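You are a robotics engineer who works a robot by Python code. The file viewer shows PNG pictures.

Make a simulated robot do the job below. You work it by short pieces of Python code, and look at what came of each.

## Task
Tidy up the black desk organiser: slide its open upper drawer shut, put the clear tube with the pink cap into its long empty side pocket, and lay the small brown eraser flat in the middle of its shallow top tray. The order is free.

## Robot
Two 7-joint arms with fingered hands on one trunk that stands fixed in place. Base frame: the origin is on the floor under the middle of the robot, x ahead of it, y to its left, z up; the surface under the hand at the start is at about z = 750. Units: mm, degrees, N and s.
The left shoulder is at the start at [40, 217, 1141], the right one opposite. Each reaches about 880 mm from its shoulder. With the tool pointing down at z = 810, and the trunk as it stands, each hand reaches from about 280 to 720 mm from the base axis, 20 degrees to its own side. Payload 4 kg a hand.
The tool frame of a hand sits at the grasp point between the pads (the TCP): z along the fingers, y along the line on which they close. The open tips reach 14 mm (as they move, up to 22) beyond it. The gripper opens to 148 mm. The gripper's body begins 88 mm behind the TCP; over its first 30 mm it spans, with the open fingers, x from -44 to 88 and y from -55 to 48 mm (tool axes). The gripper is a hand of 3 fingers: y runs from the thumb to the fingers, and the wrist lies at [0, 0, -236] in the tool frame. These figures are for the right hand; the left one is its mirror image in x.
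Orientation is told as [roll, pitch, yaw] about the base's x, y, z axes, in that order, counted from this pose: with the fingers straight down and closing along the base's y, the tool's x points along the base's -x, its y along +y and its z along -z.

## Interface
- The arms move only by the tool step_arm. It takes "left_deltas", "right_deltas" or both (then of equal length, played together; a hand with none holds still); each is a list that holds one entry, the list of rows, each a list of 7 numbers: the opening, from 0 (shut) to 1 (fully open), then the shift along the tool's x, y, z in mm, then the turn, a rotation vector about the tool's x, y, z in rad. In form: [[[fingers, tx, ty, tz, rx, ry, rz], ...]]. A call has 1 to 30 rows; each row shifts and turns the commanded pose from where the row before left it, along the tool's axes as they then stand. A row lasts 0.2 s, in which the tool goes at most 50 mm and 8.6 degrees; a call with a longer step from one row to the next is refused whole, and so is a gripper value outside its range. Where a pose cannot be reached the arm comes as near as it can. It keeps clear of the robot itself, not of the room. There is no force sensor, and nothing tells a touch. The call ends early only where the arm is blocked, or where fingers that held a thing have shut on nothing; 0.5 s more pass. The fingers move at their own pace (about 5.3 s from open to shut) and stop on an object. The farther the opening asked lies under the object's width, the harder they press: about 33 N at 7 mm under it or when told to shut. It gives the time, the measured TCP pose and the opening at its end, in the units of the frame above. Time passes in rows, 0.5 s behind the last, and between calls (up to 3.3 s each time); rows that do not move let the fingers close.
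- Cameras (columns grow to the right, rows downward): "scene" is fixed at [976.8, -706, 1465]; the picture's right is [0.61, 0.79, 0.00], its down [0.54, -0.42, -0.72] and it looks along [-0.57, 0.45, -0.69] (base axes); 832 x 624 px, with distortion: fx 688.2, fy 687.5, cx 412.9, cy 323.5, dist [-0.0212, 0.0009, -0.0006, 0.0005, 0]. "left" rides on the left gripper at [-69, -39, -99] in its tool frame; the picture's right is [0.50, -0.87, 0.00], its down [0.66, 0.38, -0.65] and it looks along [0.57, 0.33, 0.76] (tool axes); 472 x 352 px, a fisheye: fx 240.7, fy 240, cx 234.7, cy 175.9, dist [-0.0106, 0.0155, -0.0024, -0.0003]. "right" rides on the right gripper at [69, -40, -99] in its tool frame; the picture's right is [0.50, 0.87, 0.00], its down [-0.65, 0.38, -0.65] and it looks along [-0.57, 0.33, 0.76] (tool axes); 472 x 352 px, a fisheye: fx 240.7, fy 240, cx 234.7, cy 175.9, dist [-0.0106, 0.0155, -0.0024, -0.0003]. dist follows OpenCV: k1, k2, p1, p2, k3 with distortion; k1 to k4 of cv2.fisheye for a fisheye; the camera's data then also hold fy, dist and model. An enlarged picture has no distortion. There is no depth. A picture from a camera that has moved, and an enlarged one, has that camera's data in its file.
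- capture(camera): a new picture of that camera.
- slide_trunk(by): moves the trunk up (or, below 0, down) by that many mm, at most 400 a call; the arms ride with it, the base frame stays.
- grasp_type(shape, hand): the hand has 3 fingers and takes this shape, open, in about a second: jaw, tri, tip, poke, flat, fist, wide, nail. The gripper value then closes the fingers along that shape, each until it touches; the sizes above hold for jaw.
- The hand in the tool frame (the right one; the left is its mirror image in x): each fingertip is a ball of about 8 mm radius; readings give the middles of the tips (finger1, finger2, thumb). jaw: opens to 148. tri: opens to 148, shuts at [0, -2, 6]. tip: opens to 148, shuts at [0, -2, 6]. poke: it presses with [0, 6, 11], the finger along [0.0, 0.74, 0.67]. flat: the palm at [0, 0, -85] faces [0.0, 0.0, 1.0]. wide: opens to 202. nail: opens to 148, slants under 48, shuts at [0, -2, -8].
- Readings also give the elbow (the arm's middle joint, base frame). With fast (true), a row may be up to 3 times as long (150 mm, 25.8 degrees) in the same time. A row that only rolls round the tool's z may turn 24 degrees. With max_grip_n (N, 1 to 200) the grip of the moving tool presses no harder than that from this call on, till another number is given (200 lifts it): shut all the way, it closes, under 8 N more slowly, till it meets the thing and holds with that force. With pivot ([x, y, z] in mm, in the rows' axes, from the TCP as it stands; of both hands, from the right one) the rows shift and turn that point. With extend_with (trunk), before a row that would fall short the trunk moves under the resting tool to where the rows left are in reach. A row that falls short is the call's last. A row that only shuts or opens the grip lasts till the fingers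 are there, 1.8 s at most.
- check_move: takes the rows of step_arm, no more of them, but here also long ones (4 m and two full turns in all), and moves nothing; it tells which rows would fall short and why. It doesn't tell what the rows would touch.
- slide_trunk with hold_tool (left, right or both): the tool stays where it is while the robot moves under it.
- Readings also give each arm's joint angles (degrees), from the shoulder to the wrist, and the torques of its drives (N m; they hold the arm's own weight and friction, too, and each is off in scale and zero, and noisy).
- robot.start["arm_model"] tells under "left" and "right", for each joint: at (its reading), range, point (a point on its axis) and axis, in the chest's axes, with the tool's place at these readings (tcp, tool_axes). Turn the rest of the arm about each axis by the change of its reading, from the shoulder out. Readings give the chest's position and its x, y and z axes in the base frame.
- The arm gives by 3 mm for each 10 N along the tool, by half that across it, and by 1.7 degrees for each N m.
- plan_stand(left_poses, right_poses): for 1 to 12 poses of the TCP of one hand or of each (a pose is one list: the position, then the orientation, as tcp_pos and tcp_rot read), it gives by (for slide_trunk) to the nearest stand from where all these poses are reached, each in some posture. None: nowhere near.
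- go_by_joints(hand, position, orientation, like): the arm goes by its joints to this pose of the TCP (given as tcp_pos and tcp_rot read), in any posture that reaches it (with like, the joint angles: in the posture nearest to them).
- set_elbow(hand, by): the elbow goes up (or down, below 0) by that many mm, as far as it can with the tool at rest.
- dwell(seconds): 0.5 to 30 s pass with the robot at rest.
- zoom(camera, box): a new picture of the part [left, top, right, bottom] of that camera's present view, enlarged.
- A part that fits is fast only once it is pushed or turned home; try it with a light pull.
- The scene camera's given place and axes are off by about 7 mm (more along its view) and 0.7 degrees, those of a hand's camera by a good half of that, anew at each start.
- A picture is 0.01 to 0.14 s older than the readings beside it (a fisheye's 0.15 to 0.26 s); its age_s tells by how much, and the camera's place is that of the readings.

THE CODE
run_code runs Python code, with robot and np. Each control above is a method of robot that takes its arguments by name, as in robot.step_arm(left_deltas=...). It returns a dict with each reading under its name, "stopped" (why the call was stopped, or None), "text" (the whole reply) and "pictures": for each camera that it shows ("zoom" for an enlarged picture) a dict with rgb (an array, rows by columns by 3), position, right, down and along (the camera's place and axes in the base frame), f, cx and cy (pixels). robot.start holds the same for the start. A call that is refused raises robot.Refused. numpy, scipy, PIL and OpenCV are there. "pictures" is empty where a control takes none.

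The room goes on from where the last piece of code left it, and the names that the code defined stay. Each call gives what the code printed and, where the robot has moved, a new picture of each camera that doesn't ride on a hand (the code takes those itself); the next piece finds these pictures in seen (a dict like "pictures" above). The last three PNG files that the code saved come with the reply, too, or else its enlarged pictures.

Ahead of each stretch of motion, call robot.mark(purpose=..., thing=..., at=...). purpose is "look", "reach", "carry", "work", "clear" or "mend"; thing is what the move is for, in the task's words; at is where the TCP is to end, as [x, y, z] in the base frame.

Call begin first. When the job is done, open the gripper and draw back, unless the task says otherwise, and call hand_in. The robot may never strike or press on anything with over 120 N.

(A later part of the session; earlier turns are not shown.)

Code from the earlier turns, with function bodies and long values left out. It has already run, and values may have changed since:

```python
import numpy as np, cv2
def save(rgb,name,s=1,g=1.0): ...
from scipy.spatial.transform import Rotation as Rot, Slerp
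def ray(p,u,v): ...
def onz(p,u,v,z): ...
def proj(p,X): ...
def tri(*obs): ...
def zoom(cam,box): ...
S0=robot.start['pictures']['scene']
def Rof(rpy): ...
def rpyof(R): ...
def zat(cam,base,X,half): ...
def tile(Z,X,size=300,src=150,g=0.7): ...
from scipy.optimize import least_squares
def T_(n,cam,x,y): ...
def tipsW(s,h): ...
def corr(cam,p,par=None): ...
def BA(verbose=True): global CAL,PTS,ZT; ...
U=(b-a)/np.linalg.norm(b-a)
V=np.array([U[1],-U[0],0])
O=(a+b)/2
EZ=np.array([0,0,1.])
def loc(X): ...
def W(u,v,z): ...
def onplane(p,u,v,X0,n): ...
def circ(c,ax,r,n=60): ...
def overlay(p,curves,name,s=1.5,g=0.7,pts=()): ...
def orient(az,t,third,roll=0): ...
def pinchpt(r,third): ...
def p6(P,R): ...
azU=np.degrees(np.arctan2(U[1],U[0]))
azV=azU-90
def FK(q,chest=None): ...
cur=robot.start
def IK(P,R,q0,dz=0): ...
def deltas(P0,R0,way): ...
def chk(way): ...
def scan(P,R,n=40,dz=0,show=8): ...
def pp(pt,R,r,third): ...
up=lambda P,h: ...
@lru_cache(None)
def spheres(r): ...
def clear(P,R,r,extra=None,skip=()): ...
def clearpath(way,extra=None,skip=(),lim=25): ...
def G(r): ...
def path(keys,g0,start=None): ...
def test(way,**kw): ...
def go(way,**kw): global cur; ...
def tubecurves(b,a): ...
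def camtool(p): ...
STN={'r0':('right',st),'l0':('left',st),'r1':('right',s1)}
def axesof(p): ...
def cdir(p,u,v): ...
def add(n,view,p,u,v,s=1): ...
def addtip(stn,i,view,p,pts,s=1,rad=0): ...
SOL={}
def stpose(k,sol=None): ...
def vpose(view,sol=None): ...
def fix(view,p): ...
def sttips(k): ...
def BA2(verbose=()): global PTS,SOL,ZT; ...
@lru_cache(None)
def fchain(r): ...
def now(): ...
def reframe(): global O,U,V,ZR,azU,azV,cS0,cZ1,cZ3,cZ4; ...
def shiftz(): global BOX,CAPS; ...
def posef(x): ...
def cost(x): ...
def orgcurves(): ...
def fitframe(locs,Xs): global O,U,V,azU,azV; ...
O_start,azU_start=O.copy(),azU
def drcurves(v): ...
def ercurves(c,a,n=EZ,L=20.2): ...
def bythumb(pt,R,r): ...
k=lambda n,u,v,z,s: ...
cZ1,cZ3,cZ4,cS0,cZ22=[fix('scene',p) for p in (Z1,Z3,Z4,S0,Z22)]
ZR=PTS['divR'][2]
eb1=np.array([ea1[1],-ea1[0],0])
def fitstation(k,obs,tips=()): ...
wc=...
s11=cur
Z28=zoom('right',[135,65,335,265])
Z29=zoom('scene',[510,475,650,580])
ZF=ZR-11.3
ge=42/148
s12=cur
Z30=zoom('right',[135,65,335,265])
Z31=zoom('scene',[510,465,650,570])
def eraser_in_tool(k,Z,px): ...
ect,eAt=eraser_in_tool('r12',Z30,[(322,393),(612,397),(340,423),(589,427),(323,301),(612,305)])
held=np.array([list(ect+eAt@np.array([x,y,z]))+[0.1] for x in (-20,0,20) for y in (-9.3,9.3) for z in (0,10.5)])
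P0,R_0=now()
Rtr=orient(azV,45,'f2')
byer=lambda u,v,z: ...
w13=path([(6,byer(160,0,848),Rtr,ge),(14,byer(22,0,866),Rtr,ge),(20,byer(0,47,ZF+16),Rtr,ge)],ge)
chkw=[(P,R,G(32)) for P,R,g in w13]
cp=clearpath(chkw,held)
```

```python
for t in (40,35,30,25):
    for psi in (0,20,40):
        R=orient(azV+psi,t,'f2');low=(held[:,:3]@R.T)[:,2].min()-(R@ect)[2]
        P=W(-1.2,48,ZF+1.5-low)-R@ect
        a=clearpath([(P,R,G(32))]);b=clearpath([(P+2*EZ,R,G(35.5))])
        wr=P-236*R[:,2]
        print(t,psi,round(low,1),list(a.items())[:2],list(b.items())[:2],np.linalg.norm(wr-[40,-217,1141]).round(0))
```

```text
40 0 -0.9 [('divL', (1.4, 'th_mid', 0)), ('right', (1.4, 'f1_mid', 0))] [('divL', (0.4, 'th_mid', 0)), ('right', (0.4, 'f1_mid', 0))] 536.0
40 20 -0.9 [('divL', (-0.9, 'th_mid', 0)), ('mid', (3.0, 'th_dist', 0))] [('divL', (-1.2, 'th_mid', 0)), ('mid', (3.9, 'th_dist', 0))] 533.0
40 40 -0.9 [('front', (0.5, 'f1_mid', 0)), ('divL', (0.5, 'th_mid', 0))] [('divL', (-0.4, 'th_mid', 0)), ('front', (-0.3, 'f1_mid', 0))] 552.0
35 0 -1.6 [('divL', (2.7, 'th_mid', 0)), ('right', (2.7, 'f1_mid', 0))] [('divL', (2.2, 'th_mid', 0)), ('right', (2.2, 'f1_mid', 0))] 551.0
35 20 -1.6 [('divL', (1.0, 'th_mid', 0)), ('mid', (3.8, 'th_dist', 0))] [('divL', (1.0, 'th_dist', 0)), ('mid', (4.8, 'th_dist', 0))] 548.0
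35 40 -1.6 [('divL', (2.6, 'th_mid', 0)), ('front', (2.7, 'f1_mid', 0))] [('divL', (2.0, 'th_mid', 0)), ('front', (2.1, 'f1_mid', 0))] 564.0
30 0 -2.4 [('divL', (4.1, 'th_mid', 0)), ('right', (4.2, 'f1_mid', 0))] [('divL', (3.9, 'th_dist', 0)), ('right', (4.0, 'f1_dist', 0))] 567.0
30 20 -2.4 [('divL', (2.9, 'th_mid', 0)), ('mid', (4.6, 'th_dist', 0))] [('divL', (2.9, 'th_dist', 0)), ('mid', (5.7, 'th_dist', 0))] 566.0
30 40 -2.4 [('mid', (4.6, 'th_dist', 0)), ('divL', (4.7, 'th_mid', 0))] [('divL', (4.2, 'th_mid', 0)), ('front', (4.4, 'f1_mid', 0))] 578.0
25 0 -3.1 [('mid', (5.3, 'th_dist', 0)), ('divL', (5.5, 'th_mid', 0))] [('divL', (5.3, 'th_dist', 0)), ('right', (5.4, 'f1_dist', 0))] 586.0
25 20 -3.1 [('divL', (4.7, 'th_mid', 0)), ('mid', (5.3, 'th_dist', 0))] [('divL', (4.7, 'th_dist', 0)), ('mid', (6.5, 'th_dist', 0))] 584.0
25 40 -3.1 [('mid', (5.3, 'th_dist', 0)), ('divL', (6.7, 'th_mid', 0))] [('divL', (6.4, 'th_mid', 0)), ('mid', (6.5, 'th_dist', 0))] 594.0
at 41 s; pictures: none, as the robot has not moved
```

```python
Rtr=orient(azV,33,'f2');sl=Slerp([0,1],Rot.from_matrix([R_0,Rtr]))
def kk(n,u,v,z,s):
    R=sl(s).as_matrix();return (n,W(u,v,z)-R@ect,R,ge)
w13=path([kk(6,160,0,848,0.15),kk(14,22,0,868,0.8),kk(20,-1.2,46,ZF+19,1)],ge)
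test(w13,lim=-5);cp=clearpath([(P,R,G(32)) for P,R,g in w13],held);print(cp);assert min(v[0] for v in cp.values())>9
go(w13)
s13=cur;STN['r13']=('right',s13)
Z32=zoom('right',[135,65,335,265]);Z33=zoom('scene',[350,430,530,565]);Z34=zoom('right',[75,0,395,320])
def show(k,Zh,Zs):
    P,R=stpose(k);A=R@eAt;cs=ercurves(P+R@ect,A[:,0],A[:,2])+orgcurves()
    overlay(fix(k,Zh),cs,'a.png',2,0.55,pts=sttips(k));overlay(fix('scene',Zs),cs,'b.png',1.5,0.6,pts=sttips(k))
show('r13',Z34,Z33);save(Z32['rgb'],'c.png',2,0.6)
```

```text
rows 20 max step 22.7 1.3
every row is in reach
{}
{'right': (11.5, 'th_prox', 2), 'front': (12.1, 'th_prox', 2), 'ps': (14.6, 'f1_dist', 19), 'divL': (16.5, 'th_dist', 19), 'mid': (16.7, 'held', 19), 'pr': (20.8, 'f2_dist', 9), 'g1': (22.9, 'f1_dist', 19)}
stopped None | err [ 0.6 -0.3 -1.5] [ 0.33 -0.16  0.21]
right_tcp_pos [669.6, -455.5, 867.7]
right_tcp_rot [18.3, -27.9, -67.1]
right_grip_width 40.6
right_fingertips [[22.9, 16.8, 5.9], [-16.3, 9.1, 2.2], [0.4, -29.6, 5.8]]
right_joint angles [50.7, 8.0, 21.6, 75.4, 127.3, 111.7, 87.3]
right_joint torques [19.91, 5.36, -3.13, 4.69, 0.15, -0.63, -0.12]
right_elbow [335.0, -276.3, 933.8]
chest position [5.8, -1.8, 1140.3]
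tips [[678.2, -430.1, 856.7], [683.7, -464.8, 876.0], [647.9, -471.8, 854.4]]
at 46 s; pictures: scene, a.png, b.png, c.png
```

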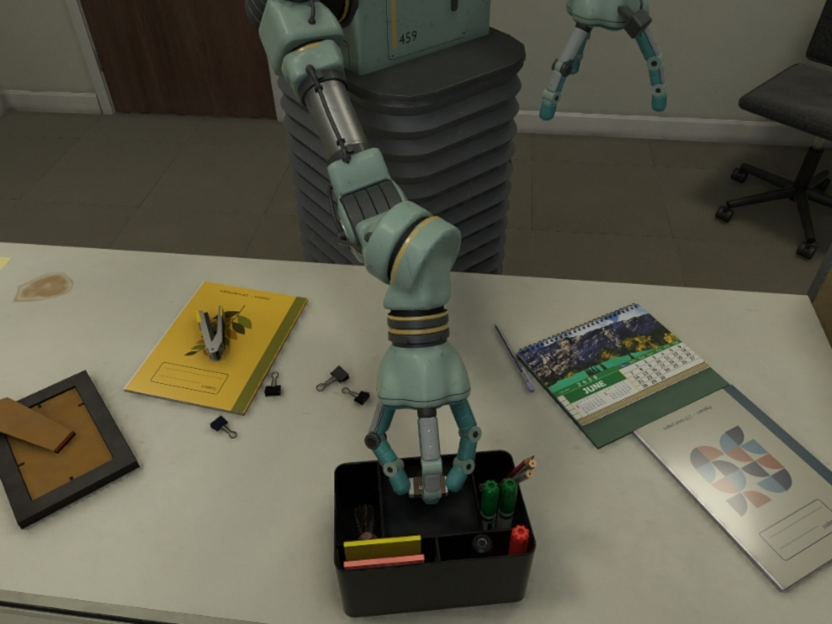

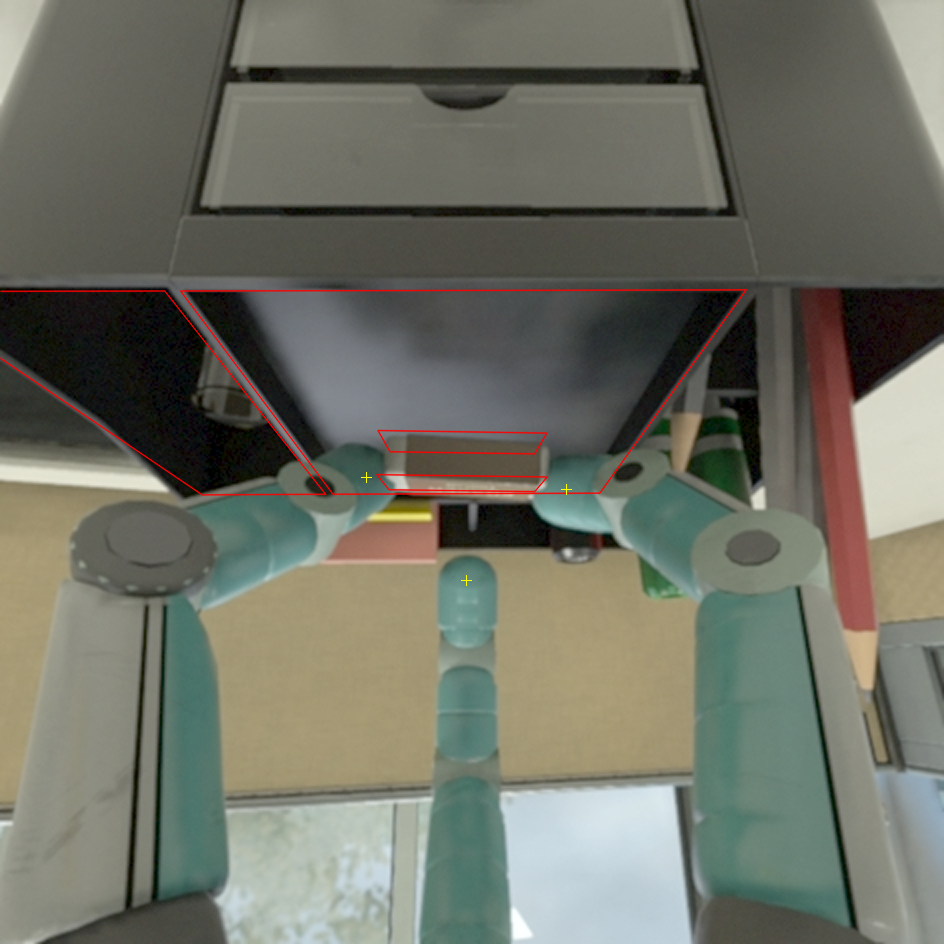

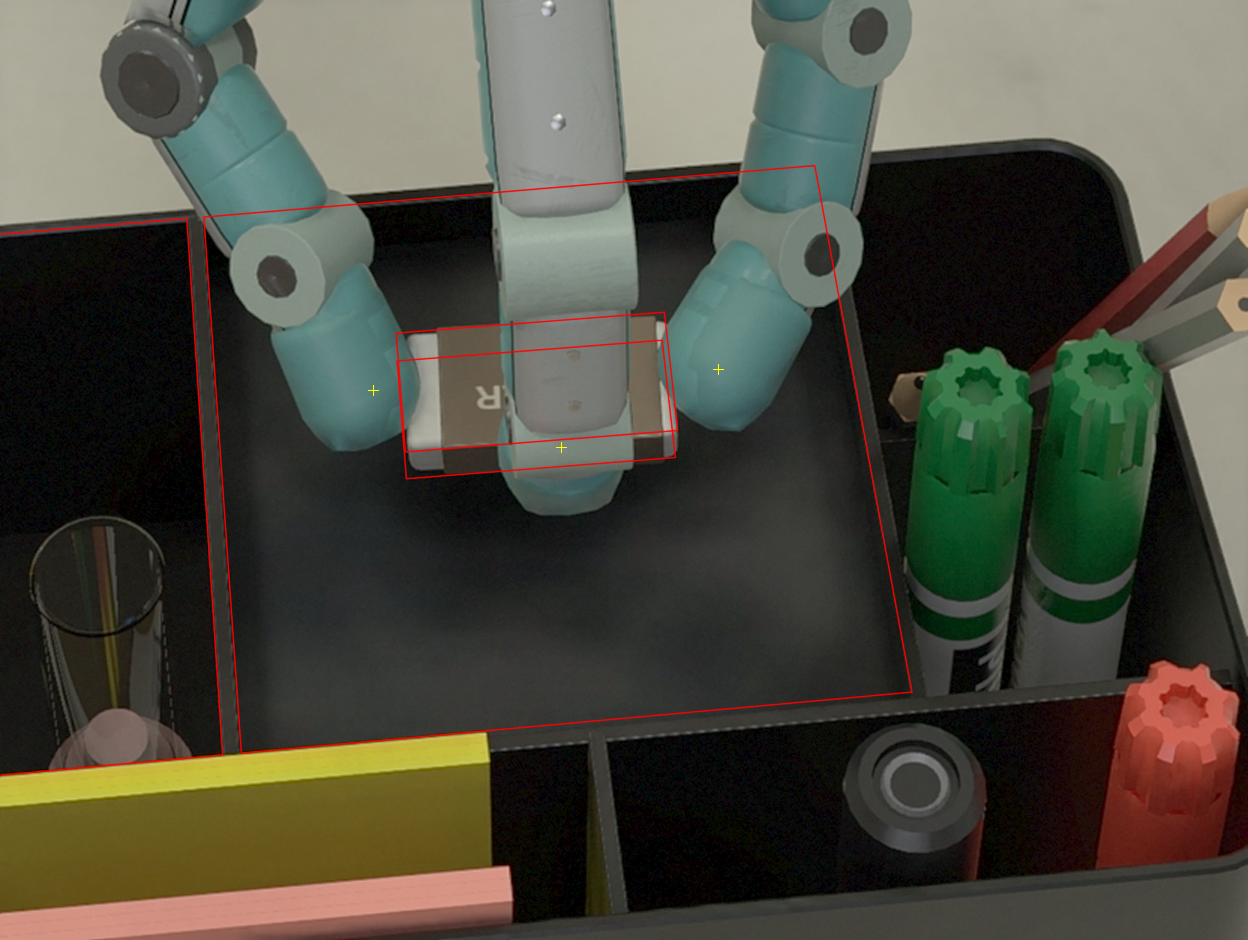

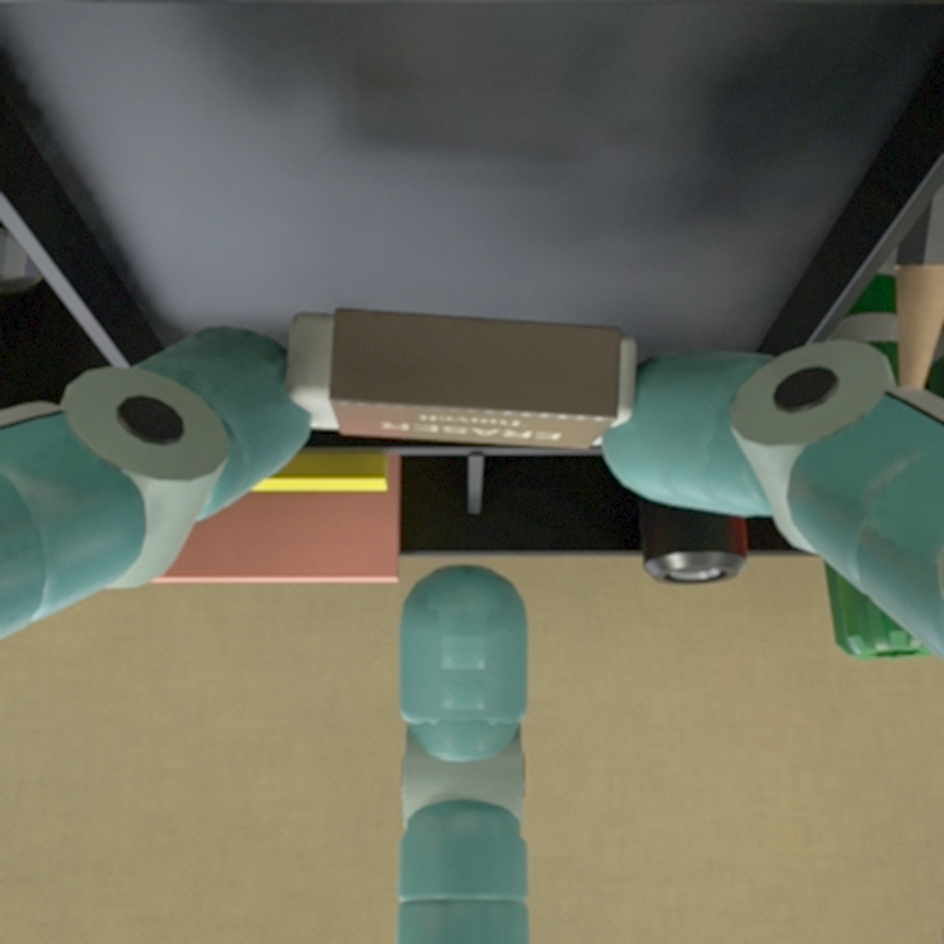

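```python
fitstation('r13',[(W(-49.7,0,ZR),cdir(Z34,171/2,275/2)),(W(49.7,0,ZR),cdir(Z34,757/2,275/2)),(W(2.4,97,ZR),cdir(Z32,476/2,455/2))],[(2,cdir(Z33,u/1.5,v/1.5)) for u,v in ((420,385),(410,420),(380,443))])
ect,eAt=eraser_in_tool('r13',Z32,[(331,401),(617,418),(345,433),(592,448),(336,308),(622,327)])
held=np.array([list(ect+eAt@np.array([x,y,z]))+[0.1] for x in (-20,0,20) for y in (-9.3,9.3) for z in (0,10.5)])
OFF=SOL['r13'][:3].copy()
low=(held[:,:3]@Rtr.T)[:,2].min()-(Rtr@ect)[2]
Pp=W(-0.4,48.5,ZF+0.8-low)-Rtr@ect
print(low,loc(Pp),clearpath([(Pp,Rtr,G(32))],held,lim=8),clearpath([(Pp+2.5*EZ,Rtr,G(35.5))],lim=8))
assert min(v[0] for v in clearpath([(Pp,Rtr,G(32)),(Pp+2.5*EZ,Rtr,G(35.5))]).values())>1.0
w14=path([(5,Pp,Rtr,ge)],ge)+[(Pp,Rtr,ge)]+[(Pp+EZ*h,Rtr,w/148) for h,w in ((0.3,46),(1.2,50.5),(2.5,55))]
go(w14)
s14=cur;STN['r14']=('right',s14)
Z35=zoom('right',[115,45,355,285]);Z36=zoom('scene',[350,430,530,565])
show('r14',Z35,Z36)
```

```text
r13 [-0.11 -0.29 -0.45  0.35  0.57  0.02] res 6.0
eraser vs pinch [0.  1.2 0.7] rot [10.5  3.2 -2.4]
-2.515017492608333 [-4.000e-01  5.710e+01  8.527e+02] {'mid': (0.5, 'held', 0), 'divL': (2.0, 'th_mid', 0), 'right': (2.6, 'f1_mid', 0)} {'divL': (2.0, 'th_mid', 0), 'right': (2.4, 'f1_mid', 0), 'mid': (4.3, 'th_dist', 0)}
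stopped None | err [ 0.3 -0.2  1.6] [-0.19  0.29 -0.02]
right_tcp_pos [670.6, -456.5, 857.2]
right_tcp_rot [17.6, -28.2, -67.0]
right_grip_width 53.5
right_fingertips [[30.1, 18.0, 6.0], [-30.4, 17.8, 6.4], [-0.6, -35.5, 6.4]]
right_joint angles [50.2, 7.5, 22.3, 74.3, 127.7, 109.1, 88.4]
right_joint torques [20.6, 5.27, -3.7, 4.54, -0.05, -0.43, -0.26]
right_elbow [336.0, -275.8, 934.0]
chest position [5.9, -1.8, 1140.3]
tips [[677.7, -424.8, 842.7], [698.6, -474.1, 870.9], [644.5, -476.8, 842.6]]
at 48 s; pictures: scene, a.png, b.png
```

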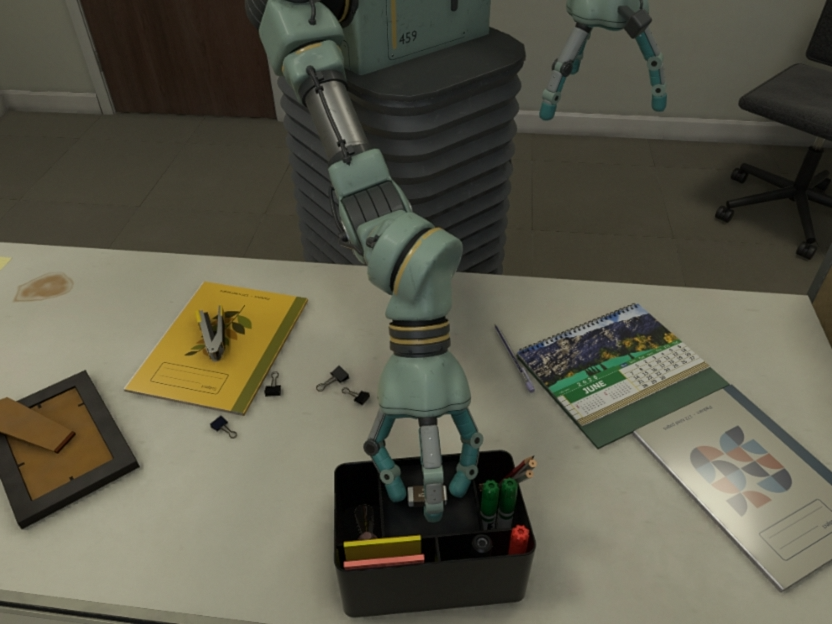

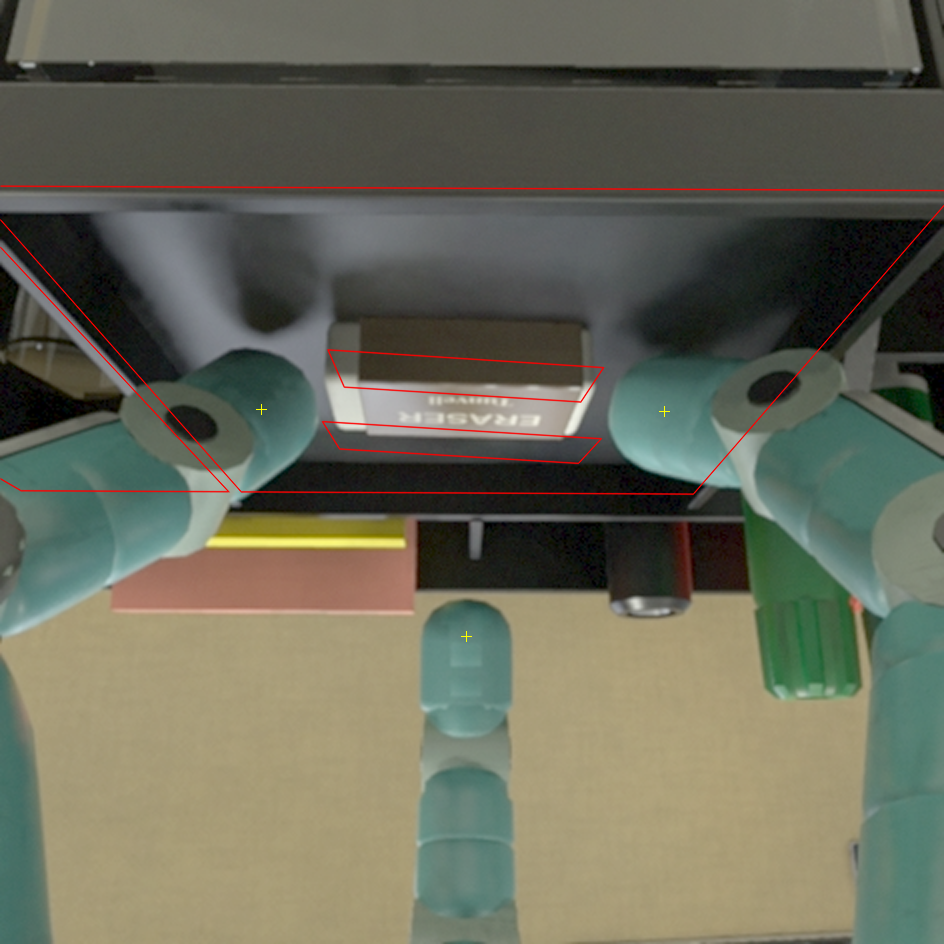

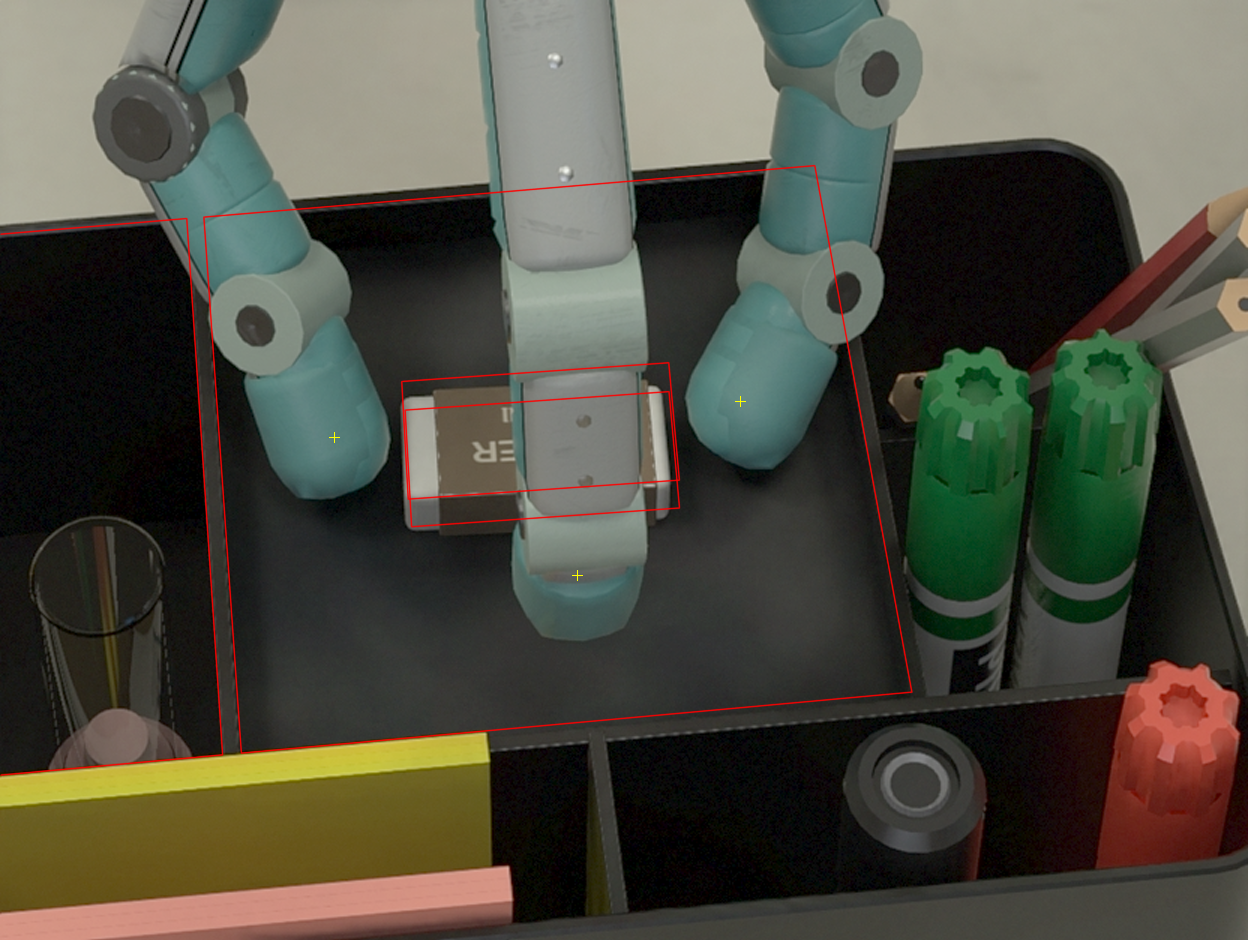

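```python
OFF=np.array([0,0,-2.]);P0,R_0=now()
Rend=orient(azV,42,'f2');Pend=W(-10,-55,965)
w15=path([(3,P0+EZ*24-V*6,R_0,0),(15,Pend,Rend,0)],0)
w15=[(P,R,55/148 if i<4 else 1.0) for i,(P,R,g) in enumerate(w15)]
t=robot.check_move(right_deltas=[deltas(*now(),w15)])['text'];print(t)
cp=clearpath([(P,R,min(1,(55+max(0,i-3)*5.8)/148)) for i,(P,R,g) in enumerate(w15)]+[(Pend,Rend,1)]);print(cp)
assert t.startswith('every') and min(v[0] for v in cp.values())>2.5
robot.mark(purpose='clear',thing='small brown eraser',at=[float(x) for x in Pend])
go(w15)
s15=cur;STN['r15']=('right',s15)
Z37=zoom('scene',[320,410,600,620]);save(Z37['rgb'],'a.png',1.5,0.55)
R15=robot.capture(camera='right')['pictures']['right']
Z38=zat('right',fix('r15',R15),W(0,20,815),90);save(Z38['rgb'],'b.png',2,0.55)
```

```text
every row is in reach
right fingertips at the last pose, as now bent (base frame): [[580.0, -374.0, 951.0], [596.0, -420.0, 986.0], [546.0, -425.0, 950.0]]
{'right': (5.9, 'f1_dist', 0), 'divL': (6.2, 'th_dist', 0), 'mid': (8.7, 'f1_dist', 0), 'ps': (10.2, 'f1_dist', 0), 'g1': (21.5, 'f1_dist', 0), 'front': (21.8, 'f1_mid', 0), 'yellow': (23.2, 'f2_dist', 0)}
stopped None | err [ 0.1 -1.1 -0.3] [ 0.22  0.02 -0.2 ]
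right_tcp_pos [570.7, -405.3, 966.7]
right_tcp_rot [24.3, -35.2, -70.7]
right_grip_width 147.6
right_fingertips [[70.6, 40.9, 5.7], [-70.9, 41.1, 6.3], [0.0, -82.0, 6.8]]
right_joint angles [44.0, 4.6, 15.9, 114.4, 96.2, 153.0, 55.8]
right_joint torques [17.9, 3.72, -2.77, 2.88, -0.01, -0.52, -0.24]
right_elbow [312.4, -252.5, 898.8]
chest position [5.5, -1.5, 1140.0]
tips [[586.8, -331.4, 935.5], [625.5, -440.7, 1016.7], [510.4, -450.8, 934.1]]
at 52 s; pictures: scene, a.png, b.png
```

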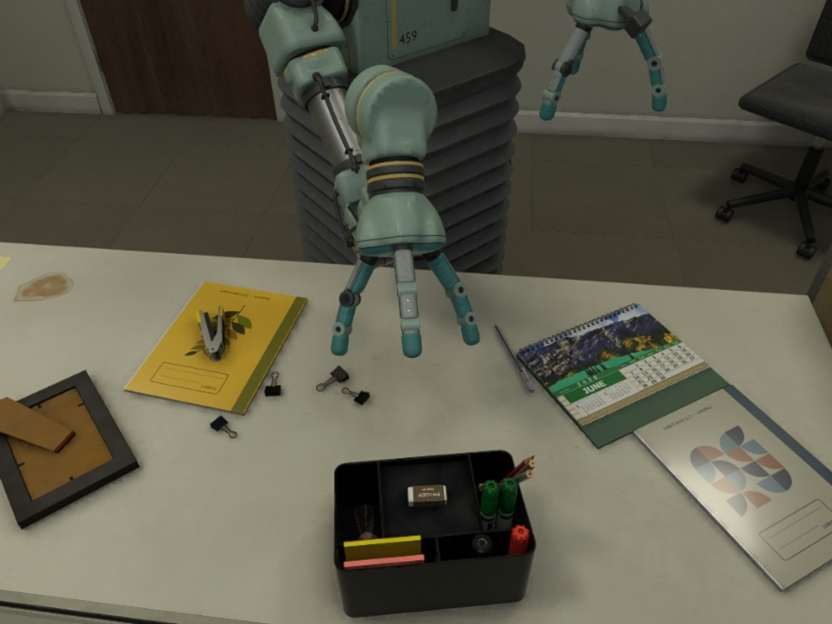

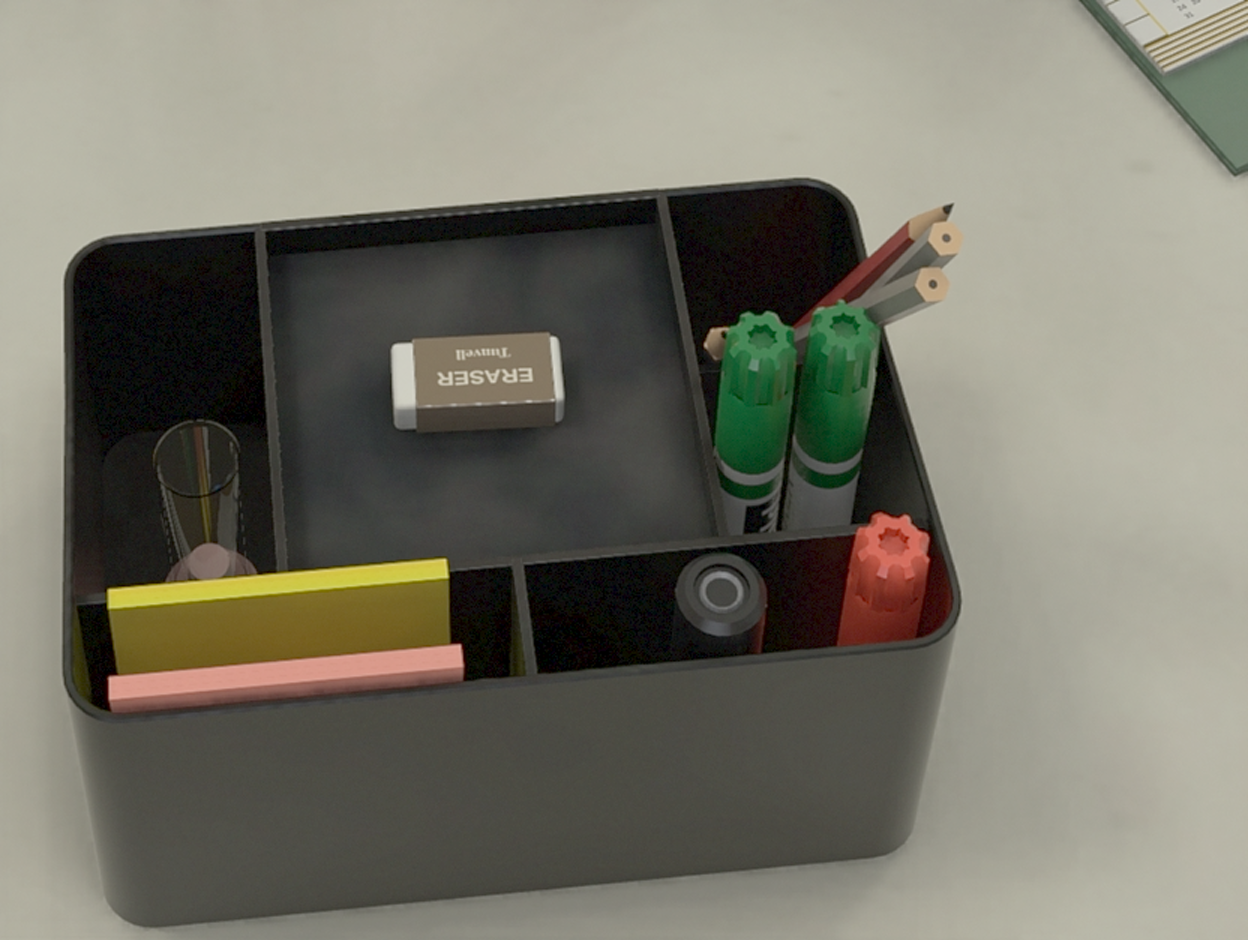

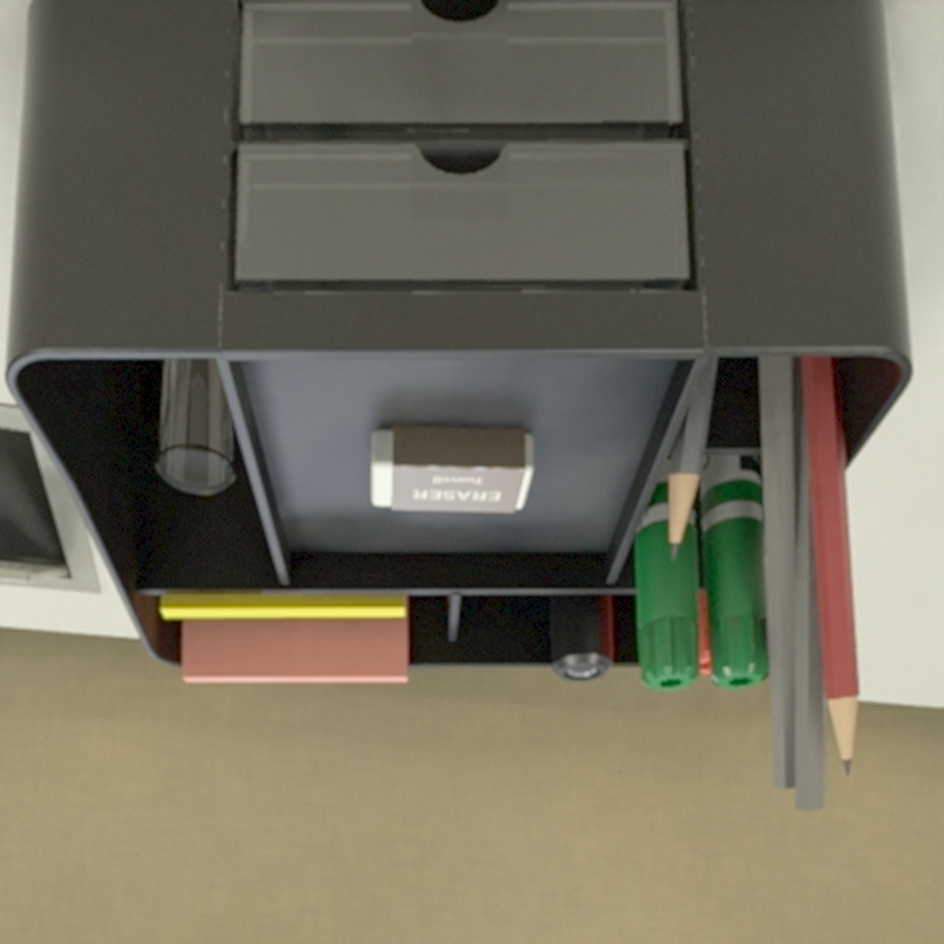

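```python
c37=fix('scene',Z37)
q=[loc(onz(c37,u/1.5,v/1.5,ZF+10.2)) for u,v in ((392,343),(559,337),(565,400),(394,407))];print(q,'centre',np.mean(q,0),'tray centre (0,48.5)')
print('organiser moved',np.linalg.norm(O-O_start).round(1),'turned',round(azU-azU_start,1))
S1=robot.capture(camera='scene')['pictures']['scene']
a=S0['rgb'].astype(float);b=S1['rgb'].astype(float);b*=np.median(a)/np.median(b)
save(np.clip(np.abs(a-b)*3,0,255).astype(np.uint8),'d.png',1.3)
```

```text
[array([-20.3,  37.2, 838.2]), array([ 19.4,  39.6, 838.2]), array([ 18.6,  56.8, 838.2]), array([-21.4,  54.6, 838.2])] centre [ -0.925  47.05  838.2  ] tray centre (0,48.5)
organiser moved 8.1 turned 0.7
at 52 s; pictures: d.png
```

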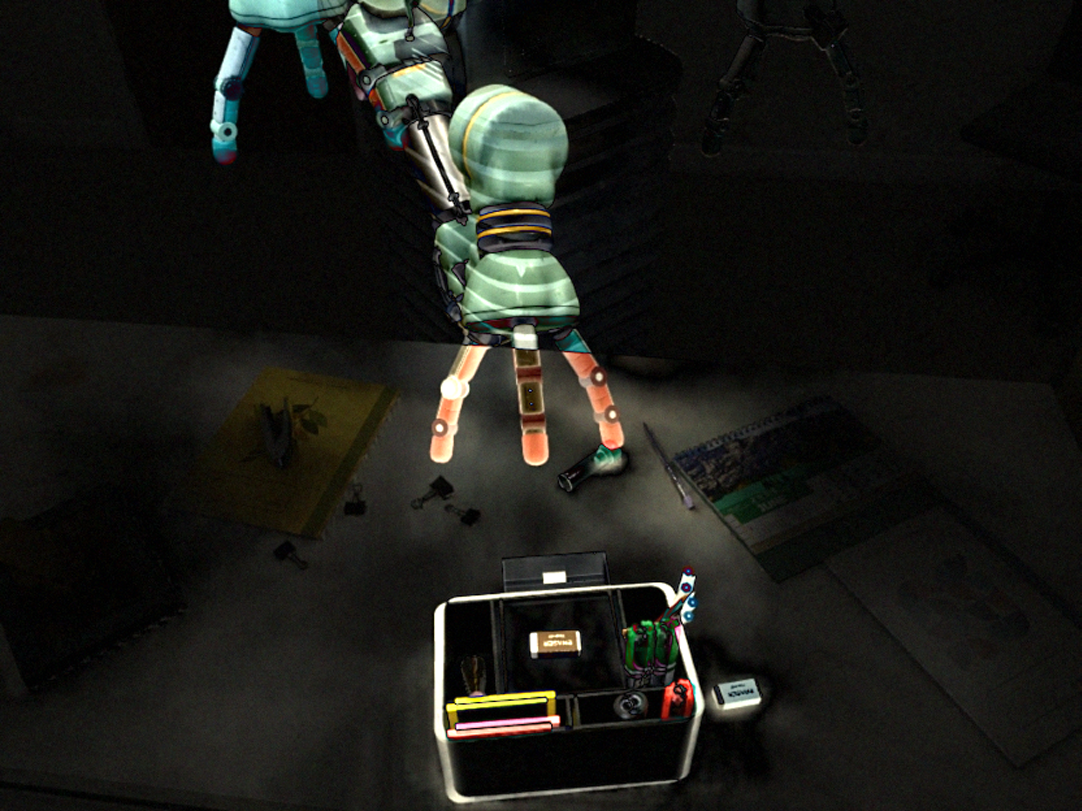

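Request:
hand_in()

```text
Handed in.
```

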